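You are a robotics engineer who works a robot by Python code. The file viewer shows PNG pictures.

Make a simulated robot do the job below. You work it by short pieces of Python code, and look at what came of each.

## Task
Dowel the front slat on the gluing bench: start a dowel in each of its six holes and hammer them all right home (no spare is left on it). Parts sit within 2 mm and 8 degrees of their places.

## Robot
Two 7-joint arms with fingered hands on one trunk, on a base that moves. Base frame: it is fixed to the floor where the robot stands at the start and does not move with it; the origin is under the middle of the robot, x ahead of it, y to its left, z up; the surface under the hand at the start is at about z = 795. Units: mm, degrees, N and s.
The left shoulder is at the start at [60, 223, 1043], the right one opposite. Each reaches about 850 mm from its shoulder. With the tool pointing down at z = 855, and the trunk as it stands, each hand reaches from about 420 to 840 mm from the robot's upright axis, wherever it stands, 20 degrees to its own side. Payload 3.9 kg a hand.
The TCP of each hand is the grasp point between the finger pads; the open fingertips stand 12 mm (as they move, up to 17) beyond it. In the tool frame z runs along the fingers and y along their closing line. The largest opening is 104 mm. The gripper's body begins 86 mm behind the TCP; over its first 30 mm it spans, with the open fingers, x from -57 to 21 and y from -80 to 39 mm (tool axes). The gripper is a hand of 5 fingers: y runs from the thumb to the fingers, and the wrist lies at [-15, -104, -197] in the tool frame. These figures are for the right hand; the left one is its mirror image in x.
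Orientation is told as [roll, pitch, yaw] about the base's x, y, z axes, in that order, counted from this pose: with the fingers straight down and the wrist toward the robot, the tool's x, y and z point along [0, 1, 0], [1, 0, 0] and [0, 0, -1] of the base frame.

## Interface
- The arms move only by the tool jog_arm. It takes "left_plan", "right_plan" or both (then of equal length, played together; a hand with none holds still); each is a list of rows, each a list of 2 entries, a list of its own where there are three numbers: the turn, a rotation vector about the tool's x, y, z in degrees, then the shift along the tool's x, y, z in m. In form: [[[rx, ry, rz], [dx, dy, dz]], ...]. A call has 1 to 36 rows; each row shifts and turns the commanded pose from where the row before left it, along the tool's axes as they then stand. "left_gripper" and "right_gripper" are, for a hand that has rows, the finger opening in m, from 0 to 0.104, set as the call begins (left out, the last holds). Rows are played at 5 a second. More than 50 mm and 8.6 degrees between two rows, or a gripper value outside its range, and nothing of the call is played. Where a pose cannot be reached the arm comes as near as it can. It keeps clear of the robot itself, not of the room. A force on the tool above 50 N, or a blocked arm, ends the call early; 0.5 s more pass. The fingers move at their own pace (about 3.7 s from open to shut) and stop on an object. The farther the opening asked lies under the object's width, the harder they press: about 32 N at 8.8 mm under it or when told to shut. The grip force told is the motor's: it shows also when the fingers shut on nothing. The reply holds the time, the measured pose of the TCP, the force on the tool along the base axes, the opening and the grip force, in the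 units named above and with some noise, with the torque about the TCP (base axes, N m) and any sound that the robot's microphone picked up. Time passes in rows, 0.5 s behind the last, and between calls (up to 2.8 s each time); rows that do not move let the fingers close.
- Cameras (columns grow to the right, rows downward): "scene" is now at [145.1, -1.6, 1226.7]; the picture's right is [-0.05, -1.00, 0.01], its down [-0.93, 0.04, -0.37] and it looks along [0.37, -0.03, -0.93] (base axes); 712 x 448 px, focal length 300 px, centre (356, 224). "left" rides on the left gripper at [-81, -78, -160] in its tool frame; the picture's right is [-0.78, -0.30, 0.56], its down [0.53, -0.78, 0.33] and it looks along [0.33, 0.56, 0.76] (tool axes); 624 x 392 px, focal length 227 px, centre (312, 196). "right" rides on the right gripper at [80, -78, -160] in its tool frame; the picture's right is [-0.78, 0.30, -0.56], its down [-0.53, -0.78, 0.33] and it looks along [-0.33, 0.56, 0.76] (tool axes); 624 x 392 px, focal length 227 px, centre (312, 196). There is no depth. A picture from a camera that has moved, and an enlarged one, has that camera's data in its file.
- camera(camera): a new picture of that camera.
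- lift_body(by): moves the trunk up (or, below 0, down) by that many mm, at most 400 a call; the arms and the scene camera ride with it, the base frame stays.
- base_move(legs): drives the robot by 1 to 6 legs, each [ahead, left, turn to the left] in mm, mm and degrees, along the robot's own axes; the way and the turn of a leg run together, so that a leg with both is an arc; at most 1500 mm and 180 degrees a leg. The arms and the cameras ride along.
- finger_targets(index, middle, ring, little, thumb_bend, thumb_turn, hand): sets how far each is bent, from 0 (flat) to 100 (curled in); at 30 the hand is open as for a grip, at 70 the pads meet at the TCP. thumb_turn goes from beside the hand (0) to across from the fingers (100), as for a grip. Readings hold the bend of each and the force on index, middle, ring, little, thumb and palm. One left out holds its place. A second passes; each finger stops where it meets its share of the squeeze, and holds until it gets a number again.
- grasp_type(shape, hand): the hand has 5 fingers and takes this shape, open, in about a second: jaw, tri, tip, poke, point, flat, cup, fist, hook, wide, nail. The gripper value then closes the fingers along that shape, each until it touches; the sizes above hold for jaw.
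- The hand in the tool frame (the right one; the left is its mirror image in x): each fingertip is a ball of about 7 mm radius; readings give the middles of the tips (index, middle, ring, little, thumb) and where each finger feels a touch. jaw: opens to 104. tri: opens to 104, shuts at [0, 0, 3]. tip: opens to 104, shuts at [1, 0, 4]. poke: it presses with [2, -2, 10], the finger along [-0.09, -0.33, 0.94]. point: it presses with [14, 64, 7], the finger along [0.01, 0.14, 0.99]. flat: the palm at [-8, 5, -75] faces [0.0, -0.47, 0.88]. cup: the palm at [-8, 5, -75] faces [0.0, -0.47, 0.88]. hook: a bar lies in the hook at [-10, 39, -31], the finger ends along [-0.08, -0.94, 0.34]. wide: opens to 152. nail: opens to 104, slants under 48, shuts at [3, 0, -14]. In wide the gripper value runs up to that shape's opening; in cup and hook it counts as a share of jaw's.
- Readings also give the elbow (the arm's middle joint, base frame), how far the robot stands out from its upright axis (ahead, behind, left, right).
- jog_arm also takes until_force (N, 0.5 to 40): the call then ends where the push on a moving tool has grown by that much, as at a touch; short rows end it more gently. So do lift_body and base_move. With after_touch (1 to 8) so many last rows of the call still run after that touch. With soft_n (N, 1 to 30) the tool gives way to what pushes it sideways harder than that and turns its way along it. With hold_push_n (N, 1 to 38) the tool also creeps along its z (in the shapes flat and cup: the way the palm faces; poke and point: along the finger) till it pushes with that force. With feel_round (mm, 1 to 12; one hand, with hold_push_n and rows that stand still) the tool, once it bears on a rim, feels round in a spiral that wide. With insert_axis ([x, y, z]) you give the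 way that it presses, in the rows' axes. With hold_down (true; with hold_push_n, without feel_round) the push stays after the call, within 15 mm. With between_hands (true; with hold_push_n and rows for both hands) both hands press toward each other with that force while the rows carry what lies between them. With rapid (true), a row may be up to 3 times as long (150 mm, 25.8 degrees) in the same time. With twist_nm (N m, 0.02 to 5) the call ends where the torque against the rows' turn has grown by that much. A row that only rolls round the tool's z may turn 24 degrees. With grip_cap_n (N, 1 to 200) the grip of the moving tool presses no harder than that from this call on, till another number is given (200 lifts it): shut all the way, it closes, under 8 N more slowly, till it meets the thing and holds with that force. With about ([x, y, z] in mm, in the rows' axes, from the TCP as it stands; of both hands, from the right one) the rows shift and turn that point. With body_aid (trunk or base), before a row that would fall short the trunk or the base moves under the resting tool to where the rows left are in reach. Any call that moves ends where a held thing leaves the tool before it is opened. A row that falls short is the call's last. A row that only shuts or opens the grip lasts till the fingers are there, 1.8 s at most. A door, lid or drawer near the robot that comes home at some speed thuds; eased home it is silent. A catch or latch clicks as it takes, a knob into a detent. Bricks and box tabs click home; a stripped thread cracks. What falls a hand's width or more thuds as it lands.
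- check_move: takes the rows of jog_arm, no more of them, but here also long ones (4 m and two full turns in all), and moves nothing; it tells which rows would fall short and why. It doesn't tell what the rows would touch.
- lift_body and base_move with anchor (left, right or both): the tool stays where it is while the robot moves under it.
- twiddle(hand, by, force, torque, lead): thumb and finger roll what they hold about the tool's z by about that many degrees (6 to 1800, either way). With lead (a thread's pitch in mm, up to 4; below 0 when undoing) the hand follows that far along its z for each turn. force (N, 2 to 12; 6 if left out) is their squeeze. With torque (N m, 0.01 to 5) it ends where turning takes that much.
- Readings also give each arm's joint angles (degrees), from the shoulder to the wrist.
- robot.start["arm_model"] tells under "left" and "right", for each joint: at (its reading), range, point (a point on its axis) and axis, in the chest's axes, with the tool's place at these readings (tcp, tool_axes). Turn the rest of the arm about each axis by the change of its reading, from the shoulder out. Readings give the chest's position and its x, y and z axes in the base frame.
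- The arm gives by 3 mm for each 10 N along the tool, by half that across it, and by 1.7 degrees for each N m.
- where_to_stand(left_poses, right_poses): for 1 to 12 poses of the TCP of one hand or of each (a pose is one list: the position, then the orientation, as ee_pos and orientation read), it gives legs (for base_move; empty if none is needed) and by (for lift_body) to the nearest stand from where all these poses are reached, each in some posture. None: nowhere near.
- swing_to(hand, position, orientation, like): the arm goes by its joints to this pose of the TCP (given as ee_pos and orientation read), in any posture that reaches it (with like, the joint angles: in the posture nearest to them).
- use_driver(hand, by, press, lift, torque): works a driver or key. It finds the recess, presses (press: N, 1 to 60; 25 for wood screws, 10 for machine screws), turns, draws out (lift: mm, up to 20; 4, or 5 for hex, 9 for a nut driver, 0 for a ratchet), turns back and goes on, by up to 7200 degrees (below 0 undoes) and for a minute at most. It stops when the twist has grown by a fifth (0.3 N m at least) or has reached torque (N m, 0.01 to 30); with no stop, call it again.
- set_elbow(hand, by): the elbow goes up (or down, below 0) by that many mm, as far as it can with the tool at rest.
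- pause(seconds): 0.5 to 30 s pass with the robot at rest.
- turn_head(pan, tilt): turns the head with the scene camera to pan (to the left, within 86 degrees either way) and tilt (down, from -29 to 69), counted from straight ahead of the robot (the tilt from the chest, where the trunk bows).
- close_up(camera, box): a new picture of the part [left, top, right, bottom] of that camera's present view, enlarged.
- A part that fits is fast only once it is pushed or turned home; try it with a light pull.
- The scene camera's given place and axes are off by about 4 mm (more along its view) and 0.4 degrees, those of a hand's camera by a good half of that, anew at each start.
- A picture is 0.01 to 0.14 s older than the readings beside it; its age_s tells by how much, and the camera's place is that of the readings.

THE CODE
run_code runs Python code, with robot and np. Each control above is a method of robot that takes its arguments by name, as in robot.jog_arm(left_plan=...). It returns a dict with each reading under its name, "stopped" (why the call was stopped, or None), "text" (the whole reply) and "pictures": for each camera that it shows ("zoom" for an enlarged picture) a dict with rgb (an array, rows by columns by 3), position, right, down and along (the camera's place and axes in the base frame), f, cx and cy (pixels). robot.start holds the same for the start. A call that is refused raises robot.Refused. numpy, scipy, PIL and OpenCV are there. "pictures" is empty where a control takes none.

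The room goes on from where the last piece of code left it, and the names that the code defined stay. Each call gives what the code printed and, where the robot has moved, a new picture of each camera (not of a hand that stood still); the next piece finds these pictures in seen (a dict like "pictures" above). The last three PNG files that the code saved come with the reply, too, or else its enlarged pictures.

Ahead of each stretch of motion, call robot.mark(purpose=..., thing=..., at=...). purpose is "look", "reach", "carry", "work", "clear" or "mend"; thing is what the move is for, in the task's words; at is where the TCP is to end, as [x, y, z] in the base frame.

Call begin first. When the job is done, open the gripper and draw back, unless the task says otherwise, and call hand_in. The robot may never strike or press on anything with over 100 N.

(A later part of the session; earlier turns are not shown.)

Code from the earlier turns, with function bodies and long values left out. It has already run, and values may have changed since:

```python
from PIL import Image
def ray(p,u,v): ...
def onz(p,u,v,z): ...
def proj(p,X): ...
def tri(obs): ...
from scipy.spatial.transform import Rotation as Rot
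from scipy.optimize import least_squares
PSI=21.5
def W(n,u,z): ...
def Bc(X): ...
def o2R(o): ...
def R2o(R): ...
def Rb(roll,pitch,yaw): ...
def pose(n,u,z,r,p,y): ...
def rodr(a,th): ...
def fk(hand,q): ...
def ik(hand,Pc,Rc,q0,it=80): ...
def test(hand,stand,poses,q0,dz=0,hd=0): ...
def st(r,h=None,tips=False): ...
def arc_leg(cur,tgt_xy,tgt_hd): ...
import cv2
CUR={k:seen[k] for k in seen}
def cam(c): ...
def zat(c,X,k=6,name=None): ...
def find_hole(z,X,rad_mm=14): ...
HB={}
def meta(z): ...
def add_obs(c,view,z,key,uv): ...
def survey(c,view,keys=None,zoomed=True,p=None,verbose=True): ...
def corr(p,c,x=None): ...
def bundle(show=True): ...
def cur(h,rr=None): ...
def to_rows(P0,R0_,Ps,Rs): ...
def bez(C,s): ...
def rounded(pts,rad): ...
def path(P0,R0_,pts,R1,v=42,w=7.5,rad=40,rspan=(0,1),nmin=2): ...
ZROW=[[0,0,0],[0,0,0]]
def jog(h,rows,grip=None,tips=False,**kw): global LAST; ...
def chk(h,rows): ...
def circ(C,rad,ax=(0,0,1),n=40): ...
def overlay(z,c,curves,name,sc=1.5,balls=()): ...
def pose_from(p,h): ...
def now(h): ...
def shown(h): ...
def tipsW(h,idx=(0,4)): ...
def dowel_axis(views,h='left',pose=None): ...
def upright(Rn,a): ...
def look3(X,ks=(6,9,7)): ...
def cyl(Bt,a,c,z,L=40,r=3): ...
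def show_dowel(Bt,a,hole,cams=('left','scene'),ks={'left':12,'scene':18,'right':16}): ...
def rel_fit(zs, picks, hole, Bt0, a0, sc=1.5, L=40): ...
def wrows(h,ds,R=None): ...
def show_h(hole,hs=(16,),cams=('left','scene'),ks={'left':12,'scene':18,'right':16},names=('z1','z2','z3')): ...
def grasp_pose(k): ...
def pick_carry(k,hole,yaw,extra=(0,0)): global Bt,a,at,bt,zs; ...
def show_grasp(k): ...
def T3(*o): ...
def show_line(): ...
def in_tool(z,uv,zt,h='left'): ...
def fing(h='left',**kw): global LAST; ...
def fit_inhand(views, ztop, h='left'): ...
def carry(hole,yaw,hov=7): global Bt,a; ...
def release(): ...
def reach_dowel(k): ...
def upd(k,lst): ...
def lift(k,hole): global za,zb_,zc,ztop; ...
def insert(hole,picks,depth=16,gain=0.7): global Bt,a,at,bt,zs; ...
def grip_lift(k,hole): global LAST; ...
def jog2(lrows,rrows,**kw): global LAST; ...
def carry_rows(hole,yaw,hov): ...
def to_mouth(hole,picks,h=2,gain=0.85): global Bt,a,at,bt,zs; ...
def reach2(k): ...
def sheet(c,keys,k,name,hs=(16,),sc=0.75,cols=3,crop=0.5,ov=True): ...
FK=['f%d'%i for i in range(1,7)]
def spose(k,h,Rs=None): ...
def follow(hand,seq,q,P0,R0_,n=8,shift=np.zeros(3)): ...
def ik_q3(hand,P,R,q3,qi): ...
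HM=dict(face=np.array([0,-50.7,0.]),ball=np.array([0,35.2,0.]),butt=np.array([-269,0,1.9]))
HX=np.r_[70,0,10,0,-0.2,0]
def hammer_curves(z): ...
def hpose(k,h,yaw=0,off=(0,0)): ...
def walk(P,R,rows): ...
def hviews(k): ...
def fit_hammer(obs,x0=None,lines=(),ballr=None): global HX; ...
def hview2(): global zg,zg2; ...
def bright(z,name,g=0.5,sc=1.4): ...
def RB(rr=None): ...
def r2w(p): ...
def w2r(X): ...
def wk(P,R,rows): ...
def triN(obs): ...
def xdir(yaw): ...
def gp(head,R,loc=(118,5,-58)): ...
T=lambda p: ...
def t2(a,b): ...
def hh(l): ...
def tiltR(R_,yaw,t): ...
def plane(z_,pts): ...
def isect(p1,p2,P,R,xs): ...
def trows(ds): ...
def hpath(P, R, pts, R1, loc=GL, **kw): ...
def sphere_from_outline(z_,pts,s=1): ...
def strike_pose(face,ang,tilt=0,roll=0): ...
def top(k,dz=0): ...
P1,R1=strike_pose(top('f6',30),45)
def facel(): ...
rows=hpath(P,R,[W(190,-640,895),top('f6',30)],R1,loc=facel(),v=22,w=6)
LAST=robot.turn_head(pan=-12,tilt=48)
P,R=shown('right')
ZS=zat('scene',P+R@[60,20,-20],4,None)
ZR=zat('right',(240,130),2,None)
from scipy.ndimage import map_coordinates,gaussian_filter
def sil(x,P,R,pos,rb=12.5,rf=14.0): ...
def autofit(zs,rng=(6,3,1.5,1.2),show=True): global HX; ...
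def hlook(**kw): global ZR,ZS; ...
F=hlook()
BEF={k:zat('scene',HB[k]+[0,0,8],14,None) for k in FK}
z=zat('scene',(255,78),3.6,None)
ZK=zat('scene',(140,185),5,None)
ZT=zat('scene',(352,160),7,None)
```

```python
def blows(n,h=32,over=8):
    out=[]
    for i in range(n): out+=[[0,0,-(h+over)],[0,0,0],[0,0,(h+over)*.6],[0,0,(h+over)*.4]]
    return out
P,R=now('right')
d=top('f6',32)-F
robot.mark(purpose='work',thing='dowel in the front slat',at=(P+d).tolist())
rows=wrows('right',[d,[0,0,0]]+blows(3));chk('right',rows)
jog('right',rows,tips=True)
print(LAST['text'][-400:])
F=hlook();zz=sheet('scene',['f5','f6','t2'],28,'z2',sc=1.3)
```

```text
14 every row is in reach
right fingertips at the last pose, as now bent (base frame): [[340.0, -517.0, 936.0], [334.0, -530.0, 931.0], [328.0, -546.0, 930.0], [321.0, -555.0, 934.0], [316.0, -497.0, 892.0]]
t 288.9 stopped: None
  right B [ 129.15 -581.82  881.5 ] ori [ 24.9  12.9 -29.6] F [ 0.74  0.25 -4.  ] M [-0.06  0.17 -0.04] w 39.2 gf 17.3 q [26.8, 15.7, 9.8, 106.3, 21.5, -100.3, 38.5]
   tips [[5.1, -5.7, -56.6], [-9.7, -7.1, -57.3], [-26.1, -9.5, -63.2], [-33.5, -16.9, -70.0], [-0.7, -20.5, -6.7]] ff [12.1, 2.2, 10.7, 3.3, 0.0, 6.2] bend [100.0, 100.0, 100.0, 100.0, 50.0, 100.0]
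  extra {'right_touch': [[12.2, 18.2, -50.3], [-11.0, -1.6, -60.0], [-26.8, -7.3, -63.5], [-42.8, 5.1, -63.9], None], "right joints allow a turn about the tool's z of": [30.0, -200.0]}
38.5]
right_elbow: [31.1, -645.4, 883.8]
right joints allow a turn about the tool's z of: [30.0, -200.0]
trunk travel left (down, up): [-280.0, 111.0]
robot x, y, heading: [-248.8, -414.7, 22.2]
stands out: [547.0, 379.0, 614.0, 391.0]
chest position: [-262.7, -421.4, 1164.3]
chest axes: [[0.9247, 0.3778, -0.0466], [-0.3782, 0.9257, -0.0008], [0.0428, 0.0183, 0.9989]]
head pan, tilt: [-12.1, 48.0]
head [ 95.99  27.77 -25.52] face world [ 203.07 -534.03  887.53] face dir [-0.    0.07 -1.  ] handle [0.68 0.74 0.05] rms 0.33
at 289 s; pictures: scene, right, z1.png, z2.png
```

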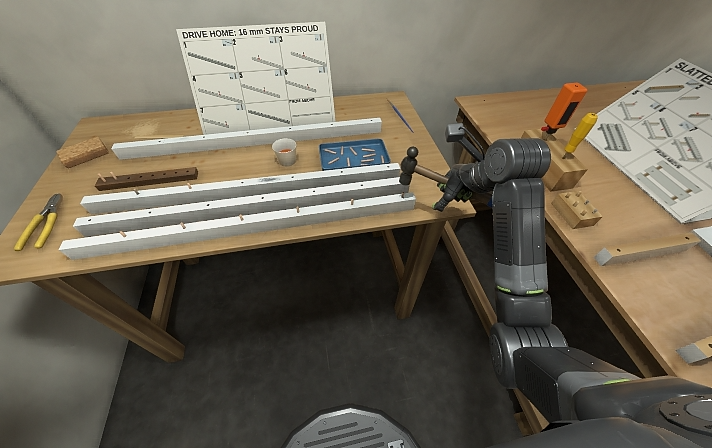

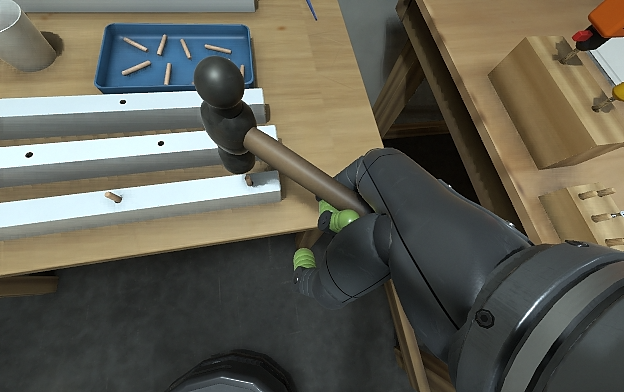

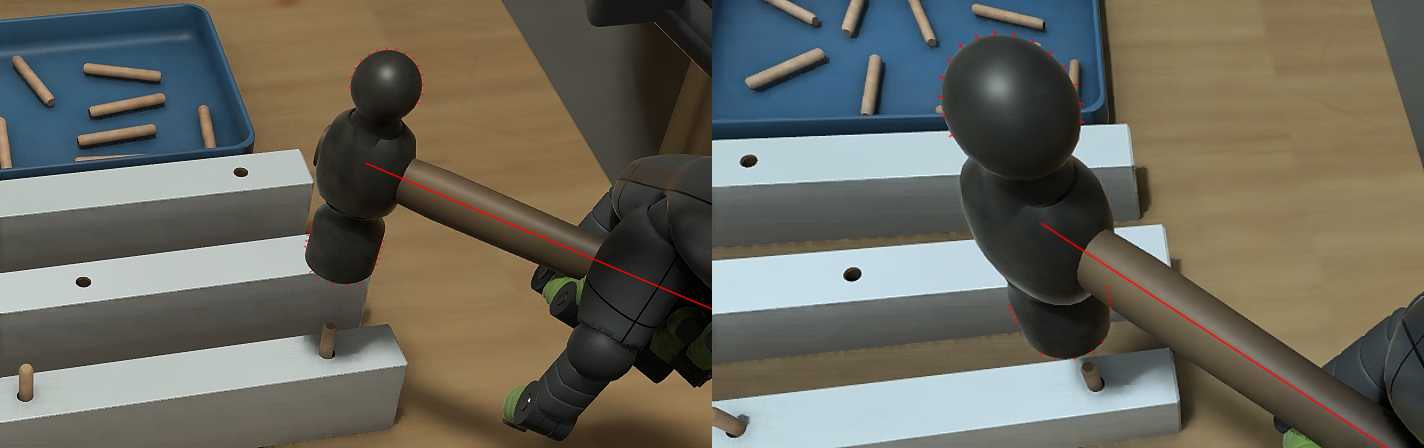

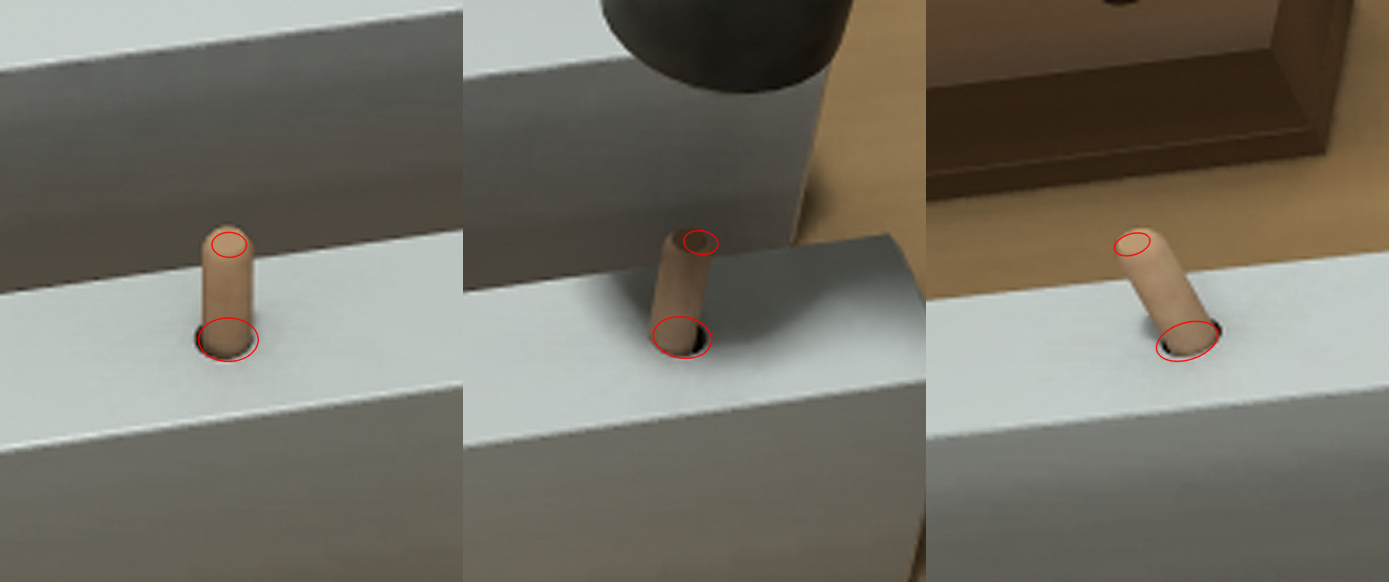

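```python
cam('left');cam('right');cam('scene')
def crop(c,k,H,half=16,px=420):
    z=zat(c,proj(corr(CUR[c],c),H+[0,0,8]),k);q=corr(z,c);uv=proj(q,H+[0,0,8]);s=z['f']/((H-q['position'])@q['along']);a=px/(2*half*s)
    M=np.array([[a,0,px/2-.5-a*(uv[0]-.5)],[0,a,px/2-.5-a*(uv[1]-.5)]])
    im=cv2.warpAffine(np.asarray(z['rgb']).astype('uint8'),M,(px,px),flags=cv2.INTER_CUBIC)
    z2=dict(z);z2['rgb']=im;z2['f']=z['f']*a;z2['cx']=px/2+a*(z['cx']-uv[0]);z2['cy']=px/2+a*(z['cy']-uv[1]);return z2
CR={}
for c,k,keys in [('scene',16,['f6','f5','t2']),('right',9,['f6','f5']),('left',16,['t2'])]:
    for key in keys: CR[c,key]=crop(c,k,HB[key])
def ov(z,key): H=HB[key];return overlay(z,z['cam'],[circ(H,3.5),circ(H+[0,0,16],2.1)],None,sc=1)
Image.fromarray(np.vstack([np.hstack([ov(CR['scene',k],k) for k in ['f6','f5','t2']]),np.hstack([ov(CR['right','f6'],'f6'),ov(CR['right','f5'],'f5'),ov(CR['left','t2'],'t2')])])).save('z1.png')
```

```text
at 289 s; pictures: z1.png
```

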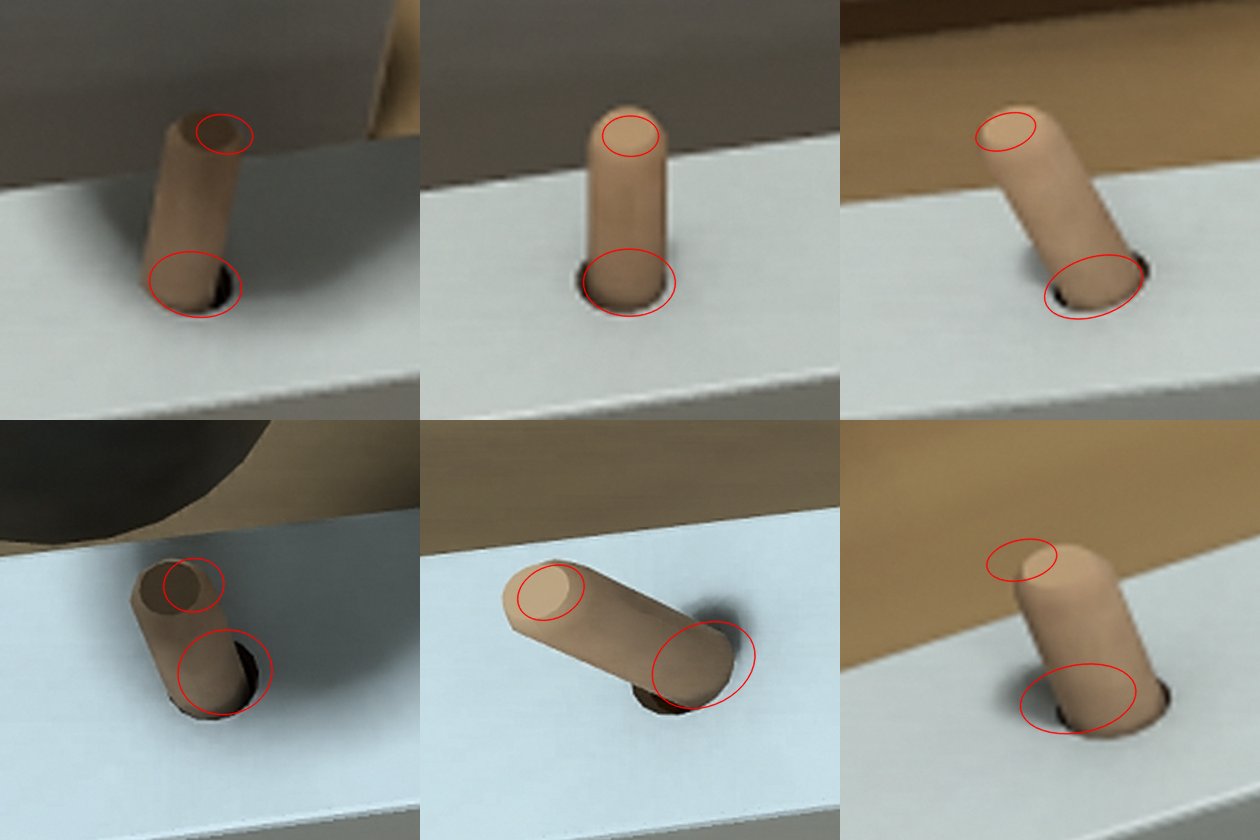

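```python
def dview(keys,name='z2'):
    cam('right');cam('scene');out=[]
    for c,k in [('scene',16),('right',9)]:
        out.append(np.hstack([ov(crop(c,k,HB[key],px=360),key) for key in keys]))
    Image.fromarray(np.vstack(out) if len(keys)>1 else np.hstack(out)).save(name+'.png')
d=top('f6',45)-F
one=[[0,0,-48],[0,0,-48],[0,0,0],[0,0,48]]
rows=wrows('right',[d,[0,0,37],[0,0,0]]+one+[[0,0,48],[0,0,0]]+one);chk('right',rows)
jog('right',rows,tips=True)
F=hlook();dview(['f6'])
```

```text
13 every row is in reach
right fingertips at the last pose, as now bent (base frame): [[340.0, -519.0, 935.0], [335.0, -533.0, 930.0], [330.0, -549.0, 929.0], [322.0, -558.0, 933.0], [317.0, -500.0, 891.0]]
t 292.2 stopped: None
  right B [ 129.83 -586.92  879.7 ] ori [ 24.9  13.  -29.6] F [-0.07 -0.19 -4.6 ] M [-0.1   0.21  0.03] w 38.9 gf 11.7 q [26.6, 16.2, 10.1, 105.8, 22.0, -99.8, 38.2]
   tips [[3.9, -7.1, -58.4], [-9.6, -7.1, -54.5], [-23.1, -10.9, -62.8], [-33.5, -16.9, -70.0], [-0.7, -20.5, -6.7]] ff [9.6, 3.3, 3.4, 2.2, 0.0, 4.6] bend [100.0, 98.0, 100.0, 100.0, 50.0, 100.0]
  extra {'right_touch': [[11.2, 16.9, -49.3], [-10.7, -2.3, -54.6], [-25.2, -7.4, -62.9], [-42.9, 4.8, -63.1], None], "right joints allow a turn about the tool's z of": [30.0, -200.0]}
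head [ 94.92  25.01 -24.17] face world [ 202.75 -538.81  884.58] face dir [-0.02  0.07 -1.  ] handle [0.66 0.75 0.04] rms 0.43
at 292 s; pictures: scene, right, z1.png, z2.png
```

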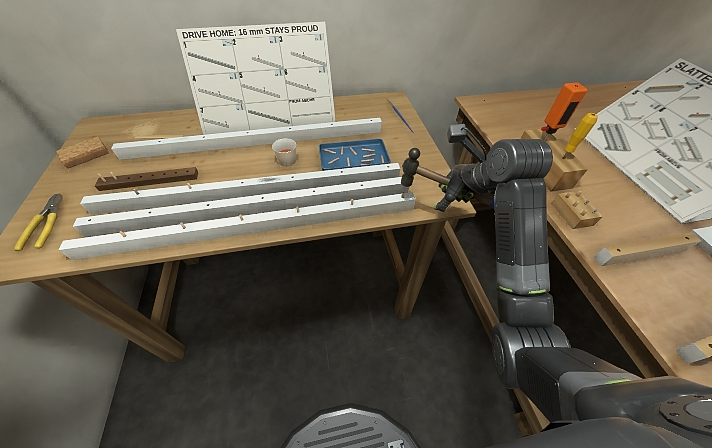

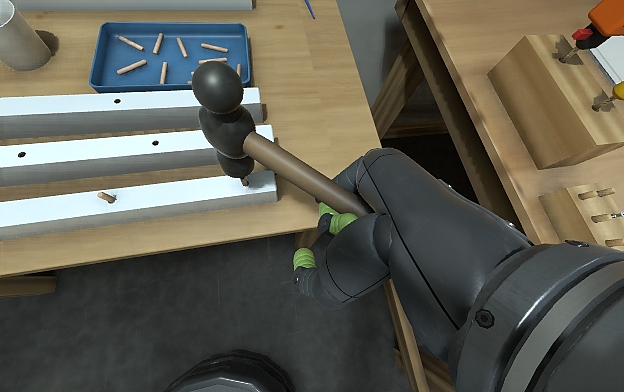

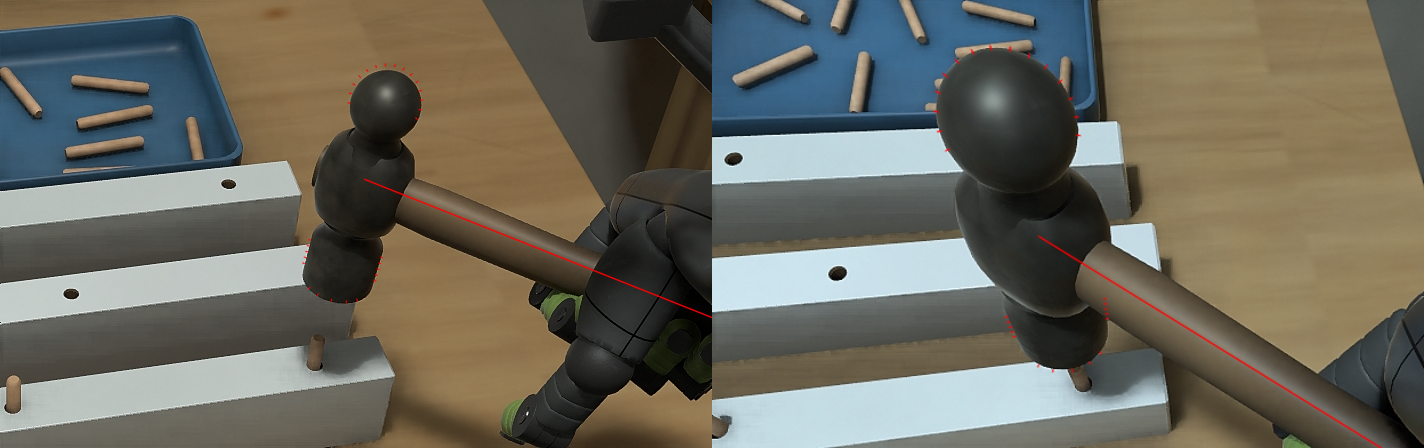

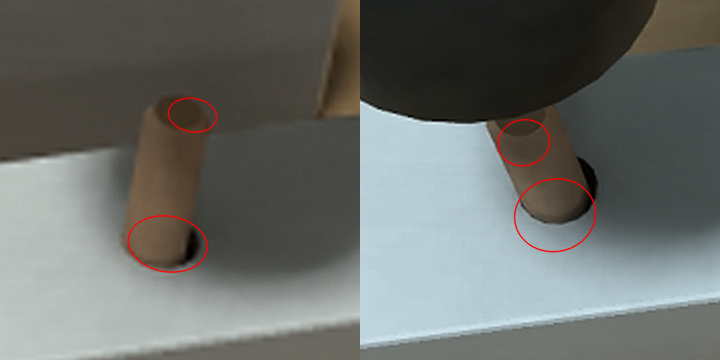

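```python
dview(['f6'],'z3')
F=hlook(show=False)
d=top('f6',42)-F
rows=wrows('right',[d,[0,0,40],[0,0,0],[0,0,-48],[0,0,-48],[0,0,0],W(0,-2,2),W(0,-3,5),W(0,-2,8),W(0,7,36)]);chk('right',rows)
jog('right',rows,tips=True)
```

```text
head [ 94.92  25.01 -24.08] face world [ 202.68 -538.71  884.5 ] face dir [-0.02  0.07 -1.  ] handle [0.66 0.75 0.04] rms 0.49
10 every row is in reach
right fingertips at the last pose, as now bent (base frame): [[338.0, -519.0, 941.0], [335.0, -530.0, 932.0], [329.0, -544.0, 935.0], [322.0, -556.0, 938.0], [317.0, -498.0, 896.0]]
t 294.7 stopped: None
  right B [ 128.85 -585.03  884.4 ] ori [ 24.8  13.  -29.6] F [ 0.13 -0.48 -3.  ] M [-0.11  0.21  0.01] w 40.8 gf 18.5 q [27.1, 16.3, 9.8, 106.3, 22.1, -100.7, 38.7]
   tips [[4.3, -4.0, -59.4], [-9.9, -6.7, -59.3], [-26.1, -10.8, -62.8], [-33.5, -16.9, -70.0], [-0.7, -20.5, -6.7]] ff [17.6, 3.8, 8.4, 2.0, 0.1, 5.6] bend [100.0, 100.0, 100.0, 100.0, 50.0, 100.0]
  extra {'right_touch': [[12.1, 16.5, -49.6], [-9.8, -2.6, -60.3], [-28.2, -7.3, -61.8], [-42.6, 5.2, -63.4], None], "right joints allow a turn about the tool's z of": [30.0, -200.0]}
at 295 s; pictures: scene, right, z3.png
```

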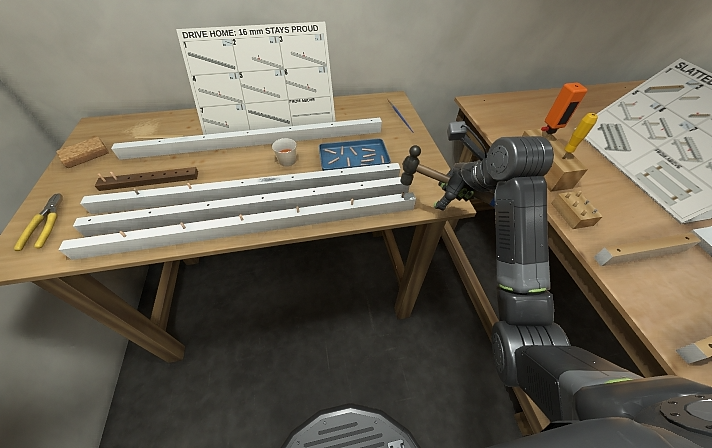

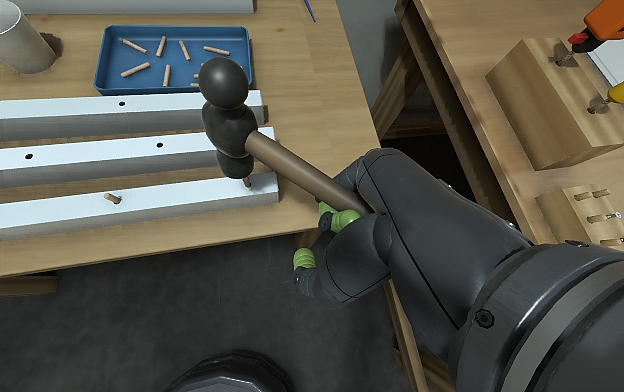

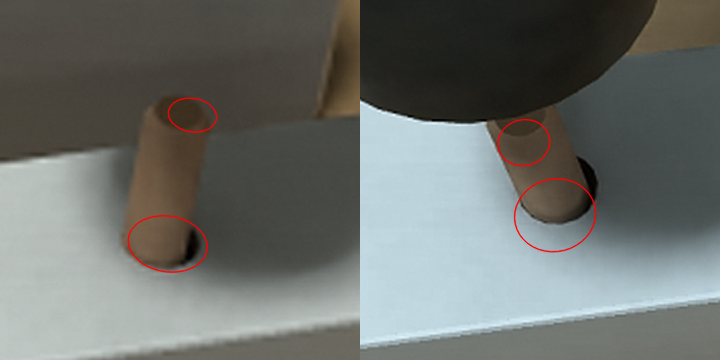

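```python
F=hlook(show=False);dview(['f6'])
```

```text
head [ 94.27  25.94 -25.54] face world [ 198.78 -535.25  890.73] face dir [-0.06  0.11 -0.99] handle [0.66 0.75 0.05] rms 0.26
at 295 s; pictures: z2.png
```

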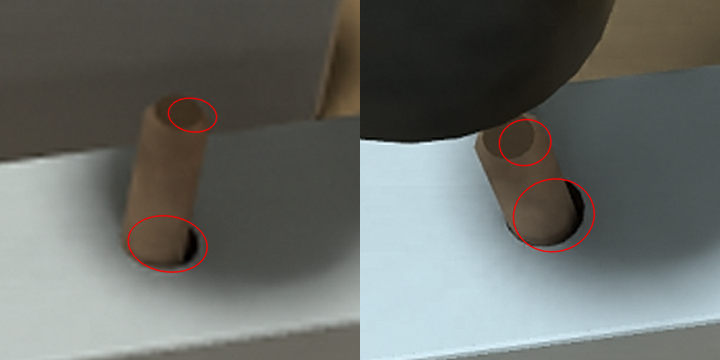

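```python
def hammer(key,ang,n=3,hover=40):
    global F
    P,R=now('right');P1,R1=strike_pose(top(key,hover),ang)
    robot.mark(purpose='carry',thing='hammer',at=P1.tolist())
    rows=hpath(P,R,[top(key,hover)],R1,loc=facel(),v=38,w=5)
    c=robot.check_move(right_plan=rows)['text'];assert c.startswith('every row'),c
    jog('right',rows);F=hlook(show=False)
    return strike(key,n)
def strike(key,n=3):
    global F
    d=top(key,82)-F;assert np.linalg.norm(d[:2])<12,d
    P,R=now('right');robot.mark(purpose='work',thing='dowel in the front slat',at=(P+d-[0,0,42]).tolist())
    ds=[d*.6,d*.4]
    for i in range(n): ds+=[[0,0,-47],[0,0,-47],[0,0,0]]+([[0,0,47],[0,0,47]] if i<n-1 else [[0,0,36],[0,0,18]])
    rows=wrows('right',ds);c=robot.check_move(right_plan=rows)['text'];assert c.startswith('every row'),c
    jog('right',rows,tips=True);F=hlook(show=False)
    P,R=now('right');Rh=R@Rot.from_rotvec(HX[3:]).as_matrix();print('elbow',Bc(LAST['right_elbow']),'butt',Bc(P+R@HX[:3]-269*Rh[:,0]))
B5=crop('scene',16,HB['f5'],px=360)
hammer('f5',45)
dview(['f5','f6'])
Image.fromarray(np.hstack([ov(B5,'f5'),cv2.resize(ov(BEF['f6'],'f6')[150:300,280:430],(360,360),interpolation=cv2.INTER_CUBIC)])).save('z3.png')
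```

```text
t 297.2 stopped: None
  right B [ 132.86 -454.52  890.3 ] ori [ 20.8   6.9 -33.9] F [-0.57 -0.63 -3.4 ] M [-0.1   0.18 -0.02] w 40.8 gf 18.6 q [29.9, 13.3, -17.0, 112.5, 7.4, -101.6, 62.0]
  extra {'right_touch': [[10.6, 17.4, -50.9], [-10.4, -1.6, -58.7], [-26.7, -7.5, -62.1], [-42.8, 5.0, -63.1], None], "right joints allow a turn about the tool's z of": [20.0, -240.0]}
head [ 94.68  25.36 -25.7 ] face world [ 203.05 -407.79  892.67] face dir [-0.    0.01 -1.  ] handle [0.71 0.71 0.  ] rms 0.25
t 301.0 stopped: None
  right B [ 128.7  -454.71  889.8 ] ori [ 21.    7.1 -33.6] F [-1.19 -0.28 -3.2 ] M [-0.08  0.24  0.  ] w 39.7 gf 15.9 q [29.7, 13.3, -16.8, 113.2, 7.6, -102.1, 62.0]
   tips [[6.1, -5.7, -57.6], [-9.1, -7.8, -57.1], [-23.2, -9.7, -63.9], [-33.5, -16.9, -70.0], [-0.7, -20.5, -6.7]] ff [12.2, 2.2, 7.8, 2.6, 0.0, 5.5] bend [100.0, 100.0, 100.0, 100.0, 50.0, 100.0]
  extra {'right_touch': [[11.0, 17.3, -50.1], [-10.2, -1.0, -58.3], [-25.3, -6.9, -63.4], [-43.1, 5.0, -63.7], None], "right joints allow a turn about the tool's z of": [20.0, -240.0]}
head [ 93.77  26.4  -24.81] face world [ 202.66 -409.31  892.28] face dir [ 0.02 -0.03 -1.  ] handle [ 0.71  0.7  -0.01] rms 0.32
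elbow [-194.01 -586.4   886.1 ] butt [  10.56 -597.07  944.98]
at 301 s; pictures: scene, right, z2.png, z3.png
```

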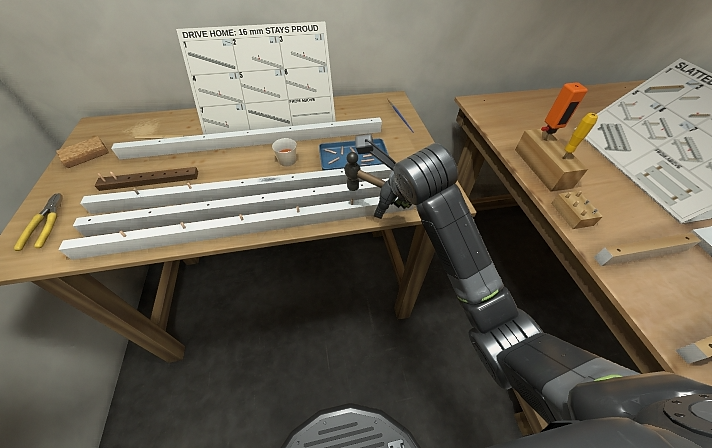

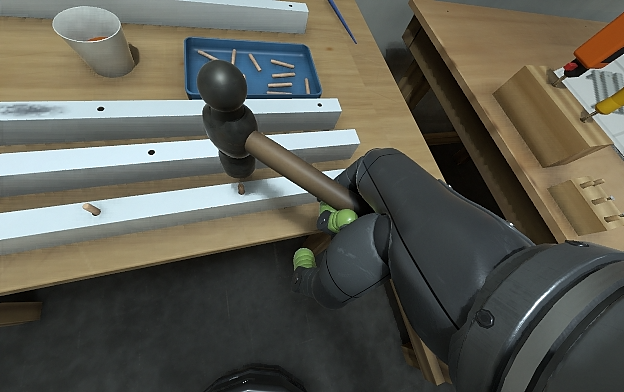

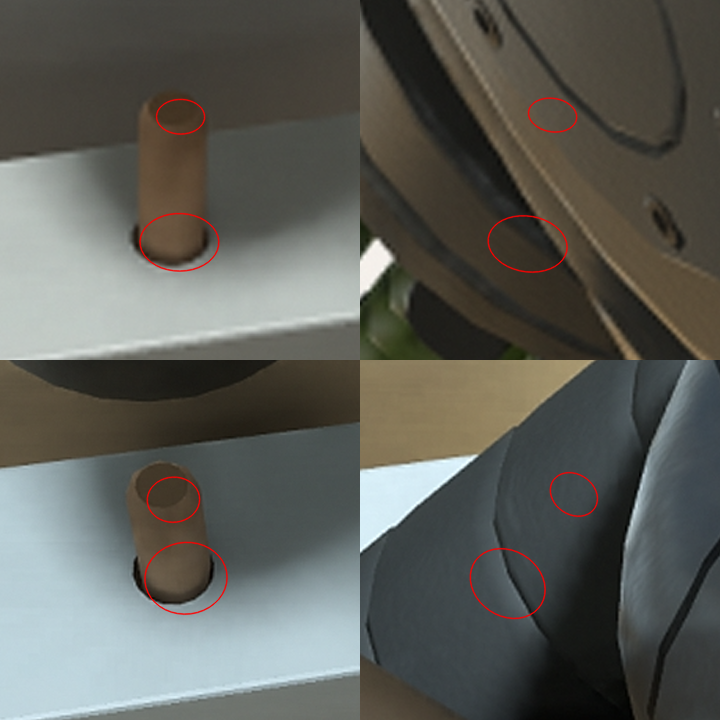

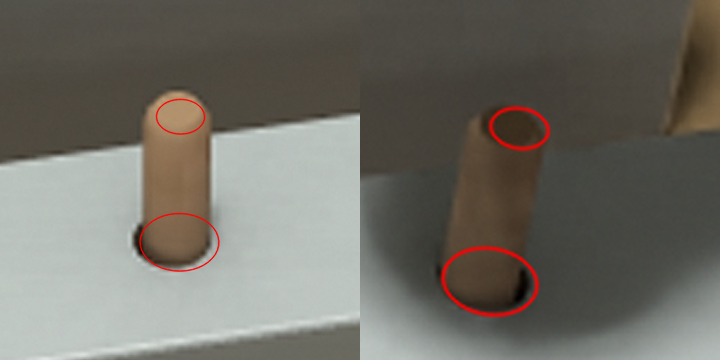

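```python
B4=crop('scene',16,HB['f4'],px=360);B4r=crop('right',9,HB['f4'],px=360)
hammer('f4',45)
dview(['f4'])
Image.fromarray(np.hstack([ov(B4,'f4'),ov(B4r,'f4')])).save('z3.png')
```

```text
t 302.8 stopped: None
  right B [ 127.6  -322.72  890.3 ] ori [ 21.6   8.7 -33.4] F [-0.5   0.09 -4.7 ] M [-0.07  0.19 -0.02] w 39.7 gf 18.8 q [42.4, 10.7, -42.2, 105.3, 10.7, -102.8, 86.6]
  extra {'right_touch': [[11.4, 17.4, -50.3], [-10.1, -1.8, -60.0], [-27.2, -7.8, -63.3], [-43.9, 5.2, -62.8], None], "right joints allow a turn about the tool's z of": [20.0, -250.0]}
head [ 93.82  26.45 -24.6 ] face world [ 200.9  -277.55  893.08] face dir [ 0. -0. -1.] handle [ 0.71  0.71 -0.  ] rms 0.3
t 306.6 stopped: None
  right B [ 128.04 -321.61  893.1 ] ori [ 21.7   8.6 -33.3] F [ 0.37 -0.15 -4.3 ] M [-0.12  0.21  0.  ] w 40.3 gf 13.0 q [46.4, 14.2, -47.1, 105.5, 15.8, -102.0, 92.0]
   tips [[5.0, -5.2, -59.7], [-8.8, -8.1, -57.3], [-24.5, -10.4, -61.7], [-33.5, -16.9, -70.0], [-0.7, -20.5, -6.7]] ff [11.9, 0.9, 6.2, 1.9, 0.0, 5.1] bend [100.0, 99.0, 100.0, 100.0, 50.0, 100.0]
  extra {'right_touch': [[11.0, 17.3, -50.8], [-9.9, -1.7, -57.6], [-26.1, -8.0, -61.5], [-43.2, 5.4, -62.9], None], "right joints allow a turn about the tool's z of": [80.0, -250.0]}
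head [ 93.77  24.1  -26.  ] face world [ 198.96 -274.52  897.33] face dir [-0.    0.02 -1.  ] handle [0.69 0.72 0.01] rms 0.27
elbow [-121.02 -582.26  941.2 ] butt [  12.15 -468.79  945.18]
at 307 s; pictures: scene, right, z2.png, z3.png
```

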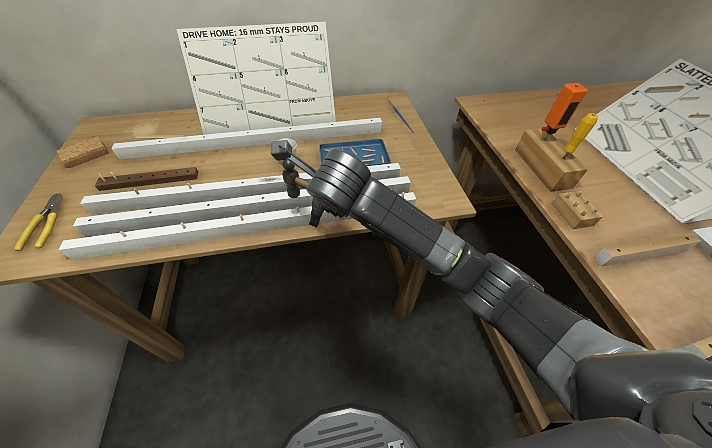

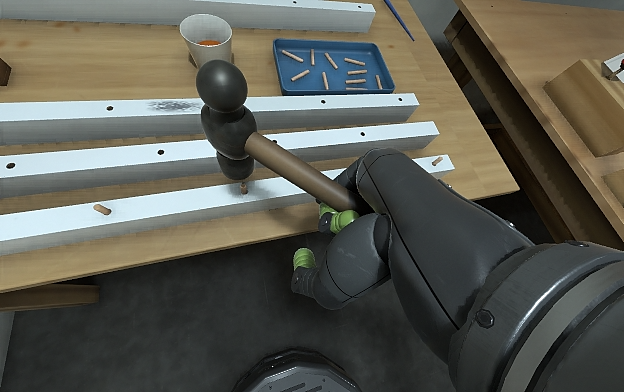

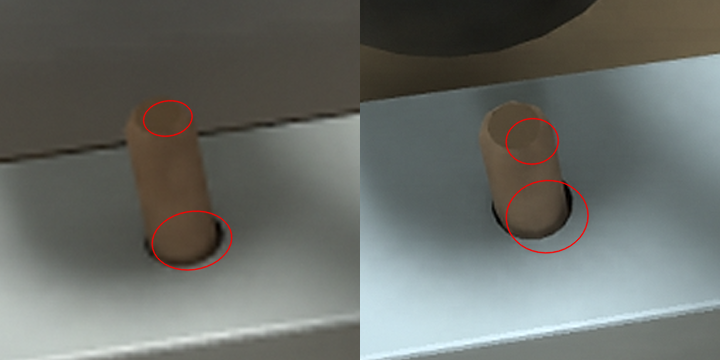

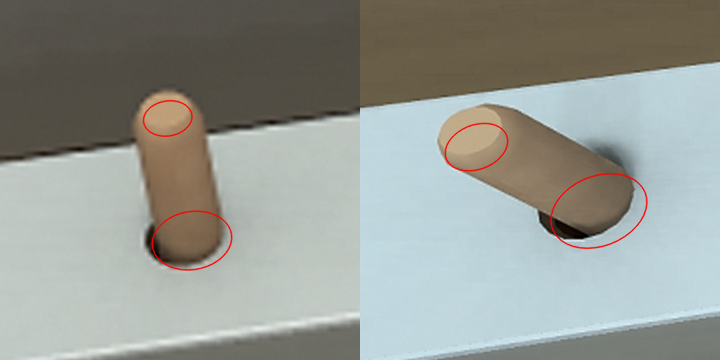

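```python
B4=crop('scene',16,HB['f3'],px=360);B4r=crop('right',9,HB['f3'],px=360)
hammer('f3',45)
dview(['f3'])
Image.fromarray(np.hstack([ov(B4,'f3'),ov(B4r,'f3')])).save('z3.png')
P,R=now('right')
for k,a in [('f2',45),('f2',52),('f1',52)]:
    P1,R1=strike_pose(top(k,-10),a);print(k,a,end=' ');chk('right',hpath(P,R,[top(k,-10)],R1,loc=facel()))
```

```text
t 308.4 stopped: None
  right B [ 127.37 -193.98  887.9 ] ori [ 20.9   8.  -34.4] F [-1.07 -0.54 -4.6 ] M [-0.07  0.22  0.04] w 39.6 gf 14.6 q [57.3, -1.2, -62.4, 87.9, 16.1, -100.7, 106.1]
  extra {'right_touch': [[11.3, 17.1, -50.5], [-11.3, -2.0, -58.2], [-27.2, -7.6, -61.9], [-42.7, 5.3, -63.1], None], "right joints allow a turn about the tool's z of": [90.0, -100.0]}
head [ 93.47  26.11 -24.82] face world [ 200.57 -150.21  890.5 ] face dir [-0.   -0.02 -1.  ] handle [ 0.72  0.7  -0.01] rms 0.44
t 312.3 stopped: None
  right B [ 126.14 -189.73  891.5 ] ori [ 21.    8.1 -34.3] F [-0.45  1.04 -4.3 ] M [-0.09  0.2  -0.02] w 38.9 gf 14.2 q [64.0, 1.0, -70.2, 87.7, 24.8, -98.3, 113.4]
   tips [[6.3, -5.2, -56.8], [-8.9, -7.5, -56.9], [-25.1, -10.8, -61.7], [-33.5, -16.9, -70.0], [-0.7, -20.5, -6.7]] ff [10.2, 2.6, 7.6, 3.7, 0.0, 4.1] bend [100.0, 100.0, 99.0, 100.0, 50.0, 100.0]
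  extra {'right_touch': [[9.8, 16.8, -49.0], [-11.3, -2.1, -58.2], [-26.7, -7.4, -61.4], [-44.5, 5.3, -63.8], None], "right joints allow a turn about the tool's z of": [90.0, -90.0]}
head [ 92.68  27.23 -23.31] face world [ 200.31 -147.77  891.86] face dir [ 0.01 -0.05 -1.  ] handle [ 0.72  0.69 -0.03] rms 0.46
elbow [ -65.39 -503.79 1014.5 ] butt [   5.75 -331.56  949.3 ]
f2 45 6 every row is in reach
right fingertips at the last pose, as now bent (base frame): [[141.0, -33.0, 897.0], [135.0, -46.0, 891.0], [129.0, -61.0, 890.0], [120.0, -71.0, 895.0], [120.0, -15.0, 851.0]]
f2 52 6 every row is in reach
right fingertips at the last pose, as now bent (base frame): [[151.0, -38.0, 897.0], [147.0, -53.0, 891.0], [143.0, -68.0, 890.0], [136.0, -79.0, 895.0], [129.0, -23.0, 851.0]]
f1 52 9 right hand would fall short: row 6, 7, 8, 9 (row 6: joint 2 at its end (1 is at the shoulder); short by 25.0 mm and 1.0 degrees; no clear posture reaches the last pose from here; it does with the base 0.0 mm ahead and 100.0 to the left; with body_aid the robot looks for a place from which the rows are in reach)
right fingertips at the last pose, as now bent (base frame): [[105.0, 77.0, 897.0], [100.0, 63.0, 891.0], [96.0, 47.0, 890.0], [89.0, 36.0, 895.0], [82.0, 92.0, 851.0]]
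at 312 s; pictures: scene, right, z2.png, z3.png
```

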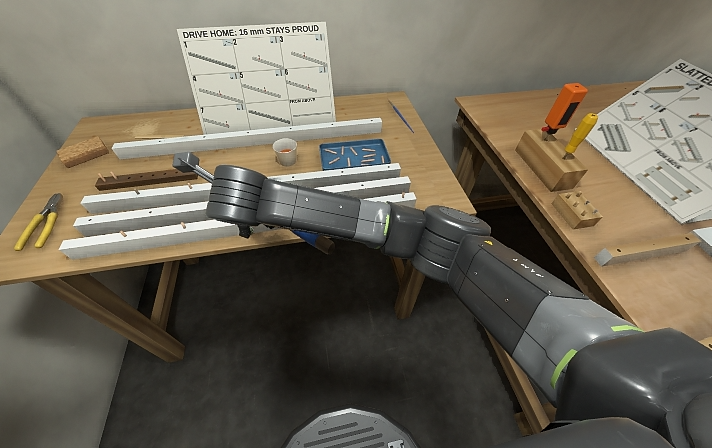

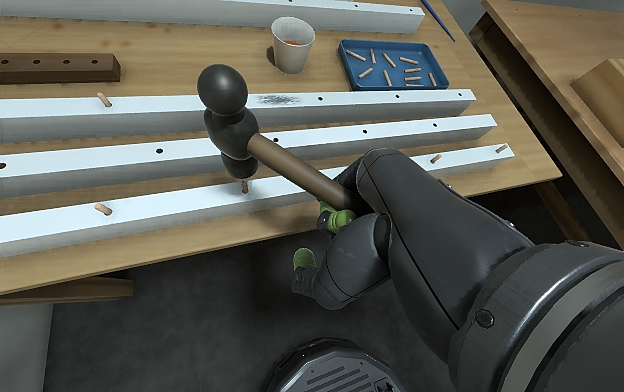

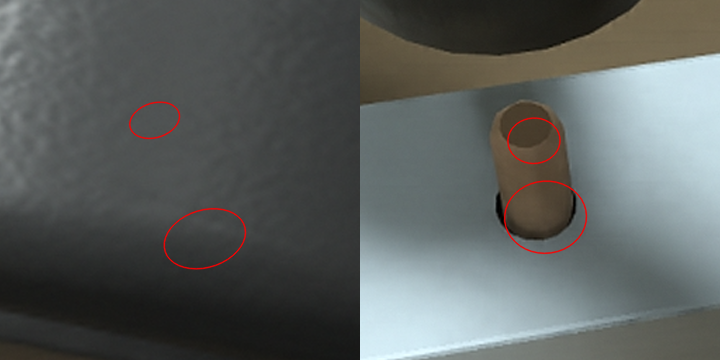

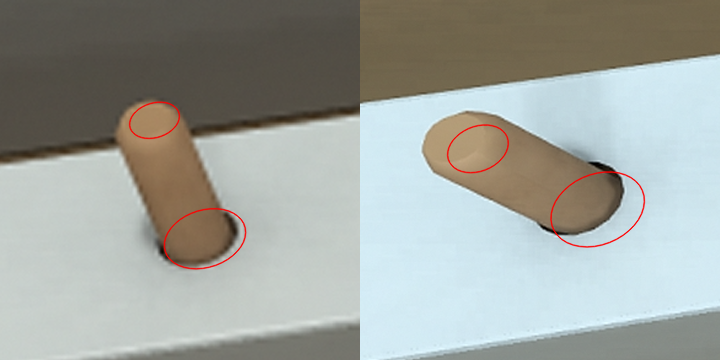

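```python
P,R=now('right');robot.mark(purpose='carry',thing='hammer',at=(P+W(0,127,0)).tolist())
dd=(top('f2',40)-F)@RB()[1];print(dd)
LAST=robot.base_move(legs=[[float(dd[0]),float(dd[1]),0]]);st(LAST);print(LAST['robot x, y, heading'])
F=hlook();dview(['f2'],'z3');print(Bc(top('f2',40)))
```

```text
[ -0.68 127.32   0.44]
t 314.4 stopped: None
  left B [   8.16  273.65 1188.2 ] ori [  0.  -25.3  15.3] F [-0.52 -0.76 -0.2 ] M [-0.01 -0.01 -0.01] w 12.2 gf 0.0 q [51.9, 107.4, -21.1, 128.5, 71.5, -61.7, 52.3]
  right B [123.82 -59.2  890.7 ] ori [ 21.    8.2 -34.1] F [-0.3  -0.21 -4.4 ] M [-0.06  0.21  0.01] w 38.6 gf 12.2 q [64.0, 1.1, -70.2, 87.7, 24.8, -98.3, 113.4]
  extra {'right_touch': [[11.7, 17.6, -49.7], [-10.2, -1.8, -59.1], [-26.8, -8.3, -62.6], [-43.1, 4.6, -63.2], None]}
[-294.2, -297.1, 22.6]
head [ 91.66  26.33 -24.5 ] face world [196.73 -16.89 891.76] face dir [ 0.01 -0.04 -1.  ] handle [ 0.72  0.7  -0.02] rms 0.46
[198.07 -20.47 892.3 ]
at 314 s; pictures: scene, right, left, z1.png, z3.png
```

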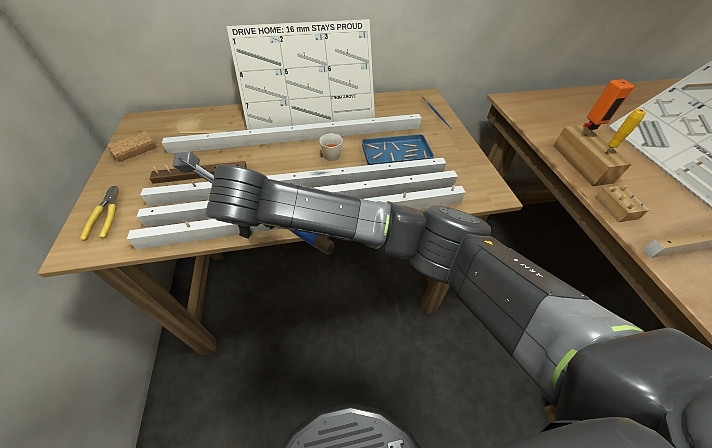

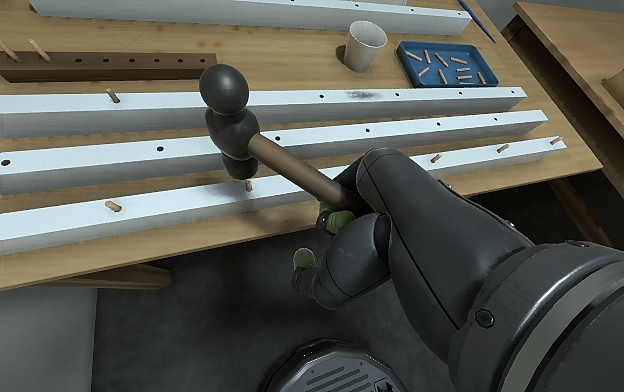

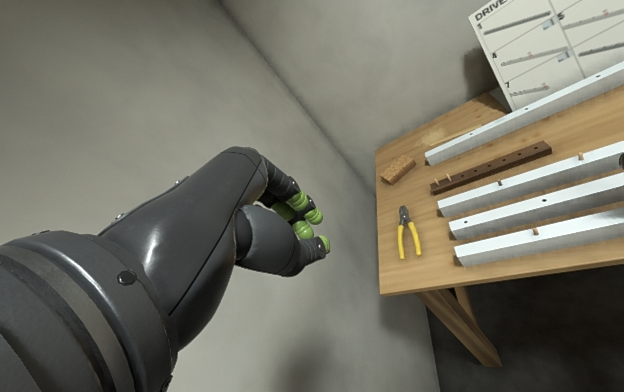

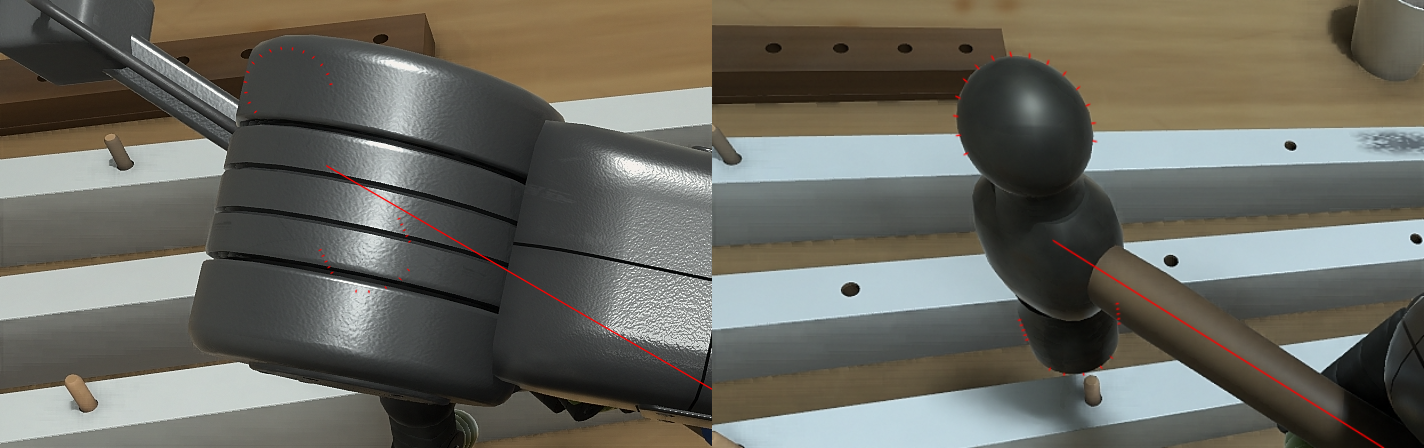

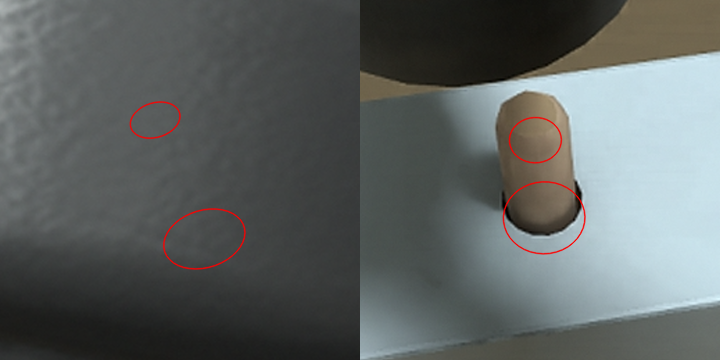

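```python
USE_SCENE=False
def hlook(**kw):
    global ZS,ZR
    P,R=now('right');cam('scene');ZS=zat('scene',P+R@(facel()*.6+HX[:3]*.4),6,None);ZR=zat('right',(240,125),2.4,None);return autofit([ZS,ZR] if USE_SCENE else [ZR],**kw)
F=hlook(show=False)
strike('f2');A2=crop('right',9,HB['f2'],px=360);B1=crop('right',9,HB['f1'],px=360)
hammer('f1',48);A1=crop('right',9,HB['f1'],px=360)
Image.fromarray(np.hstack([ov(A2,'f2'),ov(B1,'f1'),ov(A1,'f1')])).save('z2.png')
```

```text
head [ 91.56  26.21 -24.45] face world [196.68 -16.94 891.7 ] face dir [ 0.01 -0.04 -1.  ] handle [ 0.72  0.7  -0.02] rms 0.4
t 318.3 stopped: None
  right B [123.49 -63.58 892.6 ] ori [ 21.    8.2 -34.1] F [-0.2  -0.24 -4.4 ] M [-0.11  0.23 -0.02] w 37.3 gf 13.0 q [65.7, 2.3, -72.1, 88.2, 27.0, -97.6, 115.0]
   tips [[4.8, -6.3, -56.0], [-9.1, -7.2, -57.3], [-24.4, -10.3, -64.2], [-33.5, -16.9, -70.0], [-0.7, -20.5, -6.7]] ff [7.2, 2.6, 8.1, 2.7, 0.0, 6.3] bend [99.0, 100.0, 100.0, 100.0, 50.0, 100.0]
  extra {'right_touch': [[11.5, 18.3, -50.5], [-9.9, -2.5, -58.7], [-27.0, -7.8, -63.3], [-43.3, 5.4, -63.3], None], "right joints allow a turn about the tool's z of": [90.0, -90.0]}
head [ 91.59  26.49 -25.6 ] face world [195.89 -18.96 894.29] face dir [-0.01 -0.01 -1.  ] handle [ 0.72  0.69 -0.01] rms 0.34
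elbow [ -62.98 -378.45 1021.4 ] butt [   2.69 -205.32  947.95]
t 320.1 stopped: None
  right B [128.91  56.59 890.1 ] ori [ 21.5   8.  -30. ] F [ 0.39 -0.91 -3.4 ] M [-0.09  0.19  0.  ] w 37.2 gf 13.7 q [77.8, -16.0, -86.4, 62.6, 39.4, -83.5, 119.8]
  extra {'right_touch': [[12.6, 17.3, -50.8], [-9.8, -2.1, -57.6], [-26.9, -6.9, -63.9], [-42.9, 4.6, -62.7], None], "right joints allow a turn about the tool's z of": [20.0, -150.0]}
head [ 91.56  26.83 -24.7 ] face world [196.85 105.19 890.56] face dir [-0.01 -0.   -1.  ] handle [ 0.67  0.74 -0.01] rms 0.43
t 323.9 stopped: None
  right B [131.02  55.12 897.1 ] ori [ 21.5   7.9 -30. ] F [ 0.04 -0.45 -4.5 ] M [-0.09  0.23 -0.01] w 36.0 gf 9.3 q [80.9, -15.6, -89.2, 63.1, 43.5, -82.3, 121.5]
   tips [[6.0, -2.5, -53.6], [-7.6, -8.0, -58.9], [-24.3, -10.7, -64.9], [-33.5, -16.9, -70.0], [-0.7, -20.5, -6.7]] ff [7.7, 0.0, 4.4, 1.7, 0.0, 4.2] bend [97.0, 100.0, 100.0, 100.0, 50.0, 100.0]
  extra {'right_touch': [[10.3, 15.3, -40.9], None, [-25.5, -7.3, -64.3], [-43.7, 5.1, -63.7], None], "right joints allow a turn about the tool's z of": [20.0, -150.0]}
head [ 89.02  33.57 -21.63] face world [201.67  97.08 893.79] face dir [-0.04 -0.02 -1.  ] handle [ 0.71  0.71 -0.04] rms 0.55
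elbow [ -58.6  -279.47 1101.  ] butt [ 13.48 -91.75 955.91]
at 324 s; pictures: scene, right, z2.png
```

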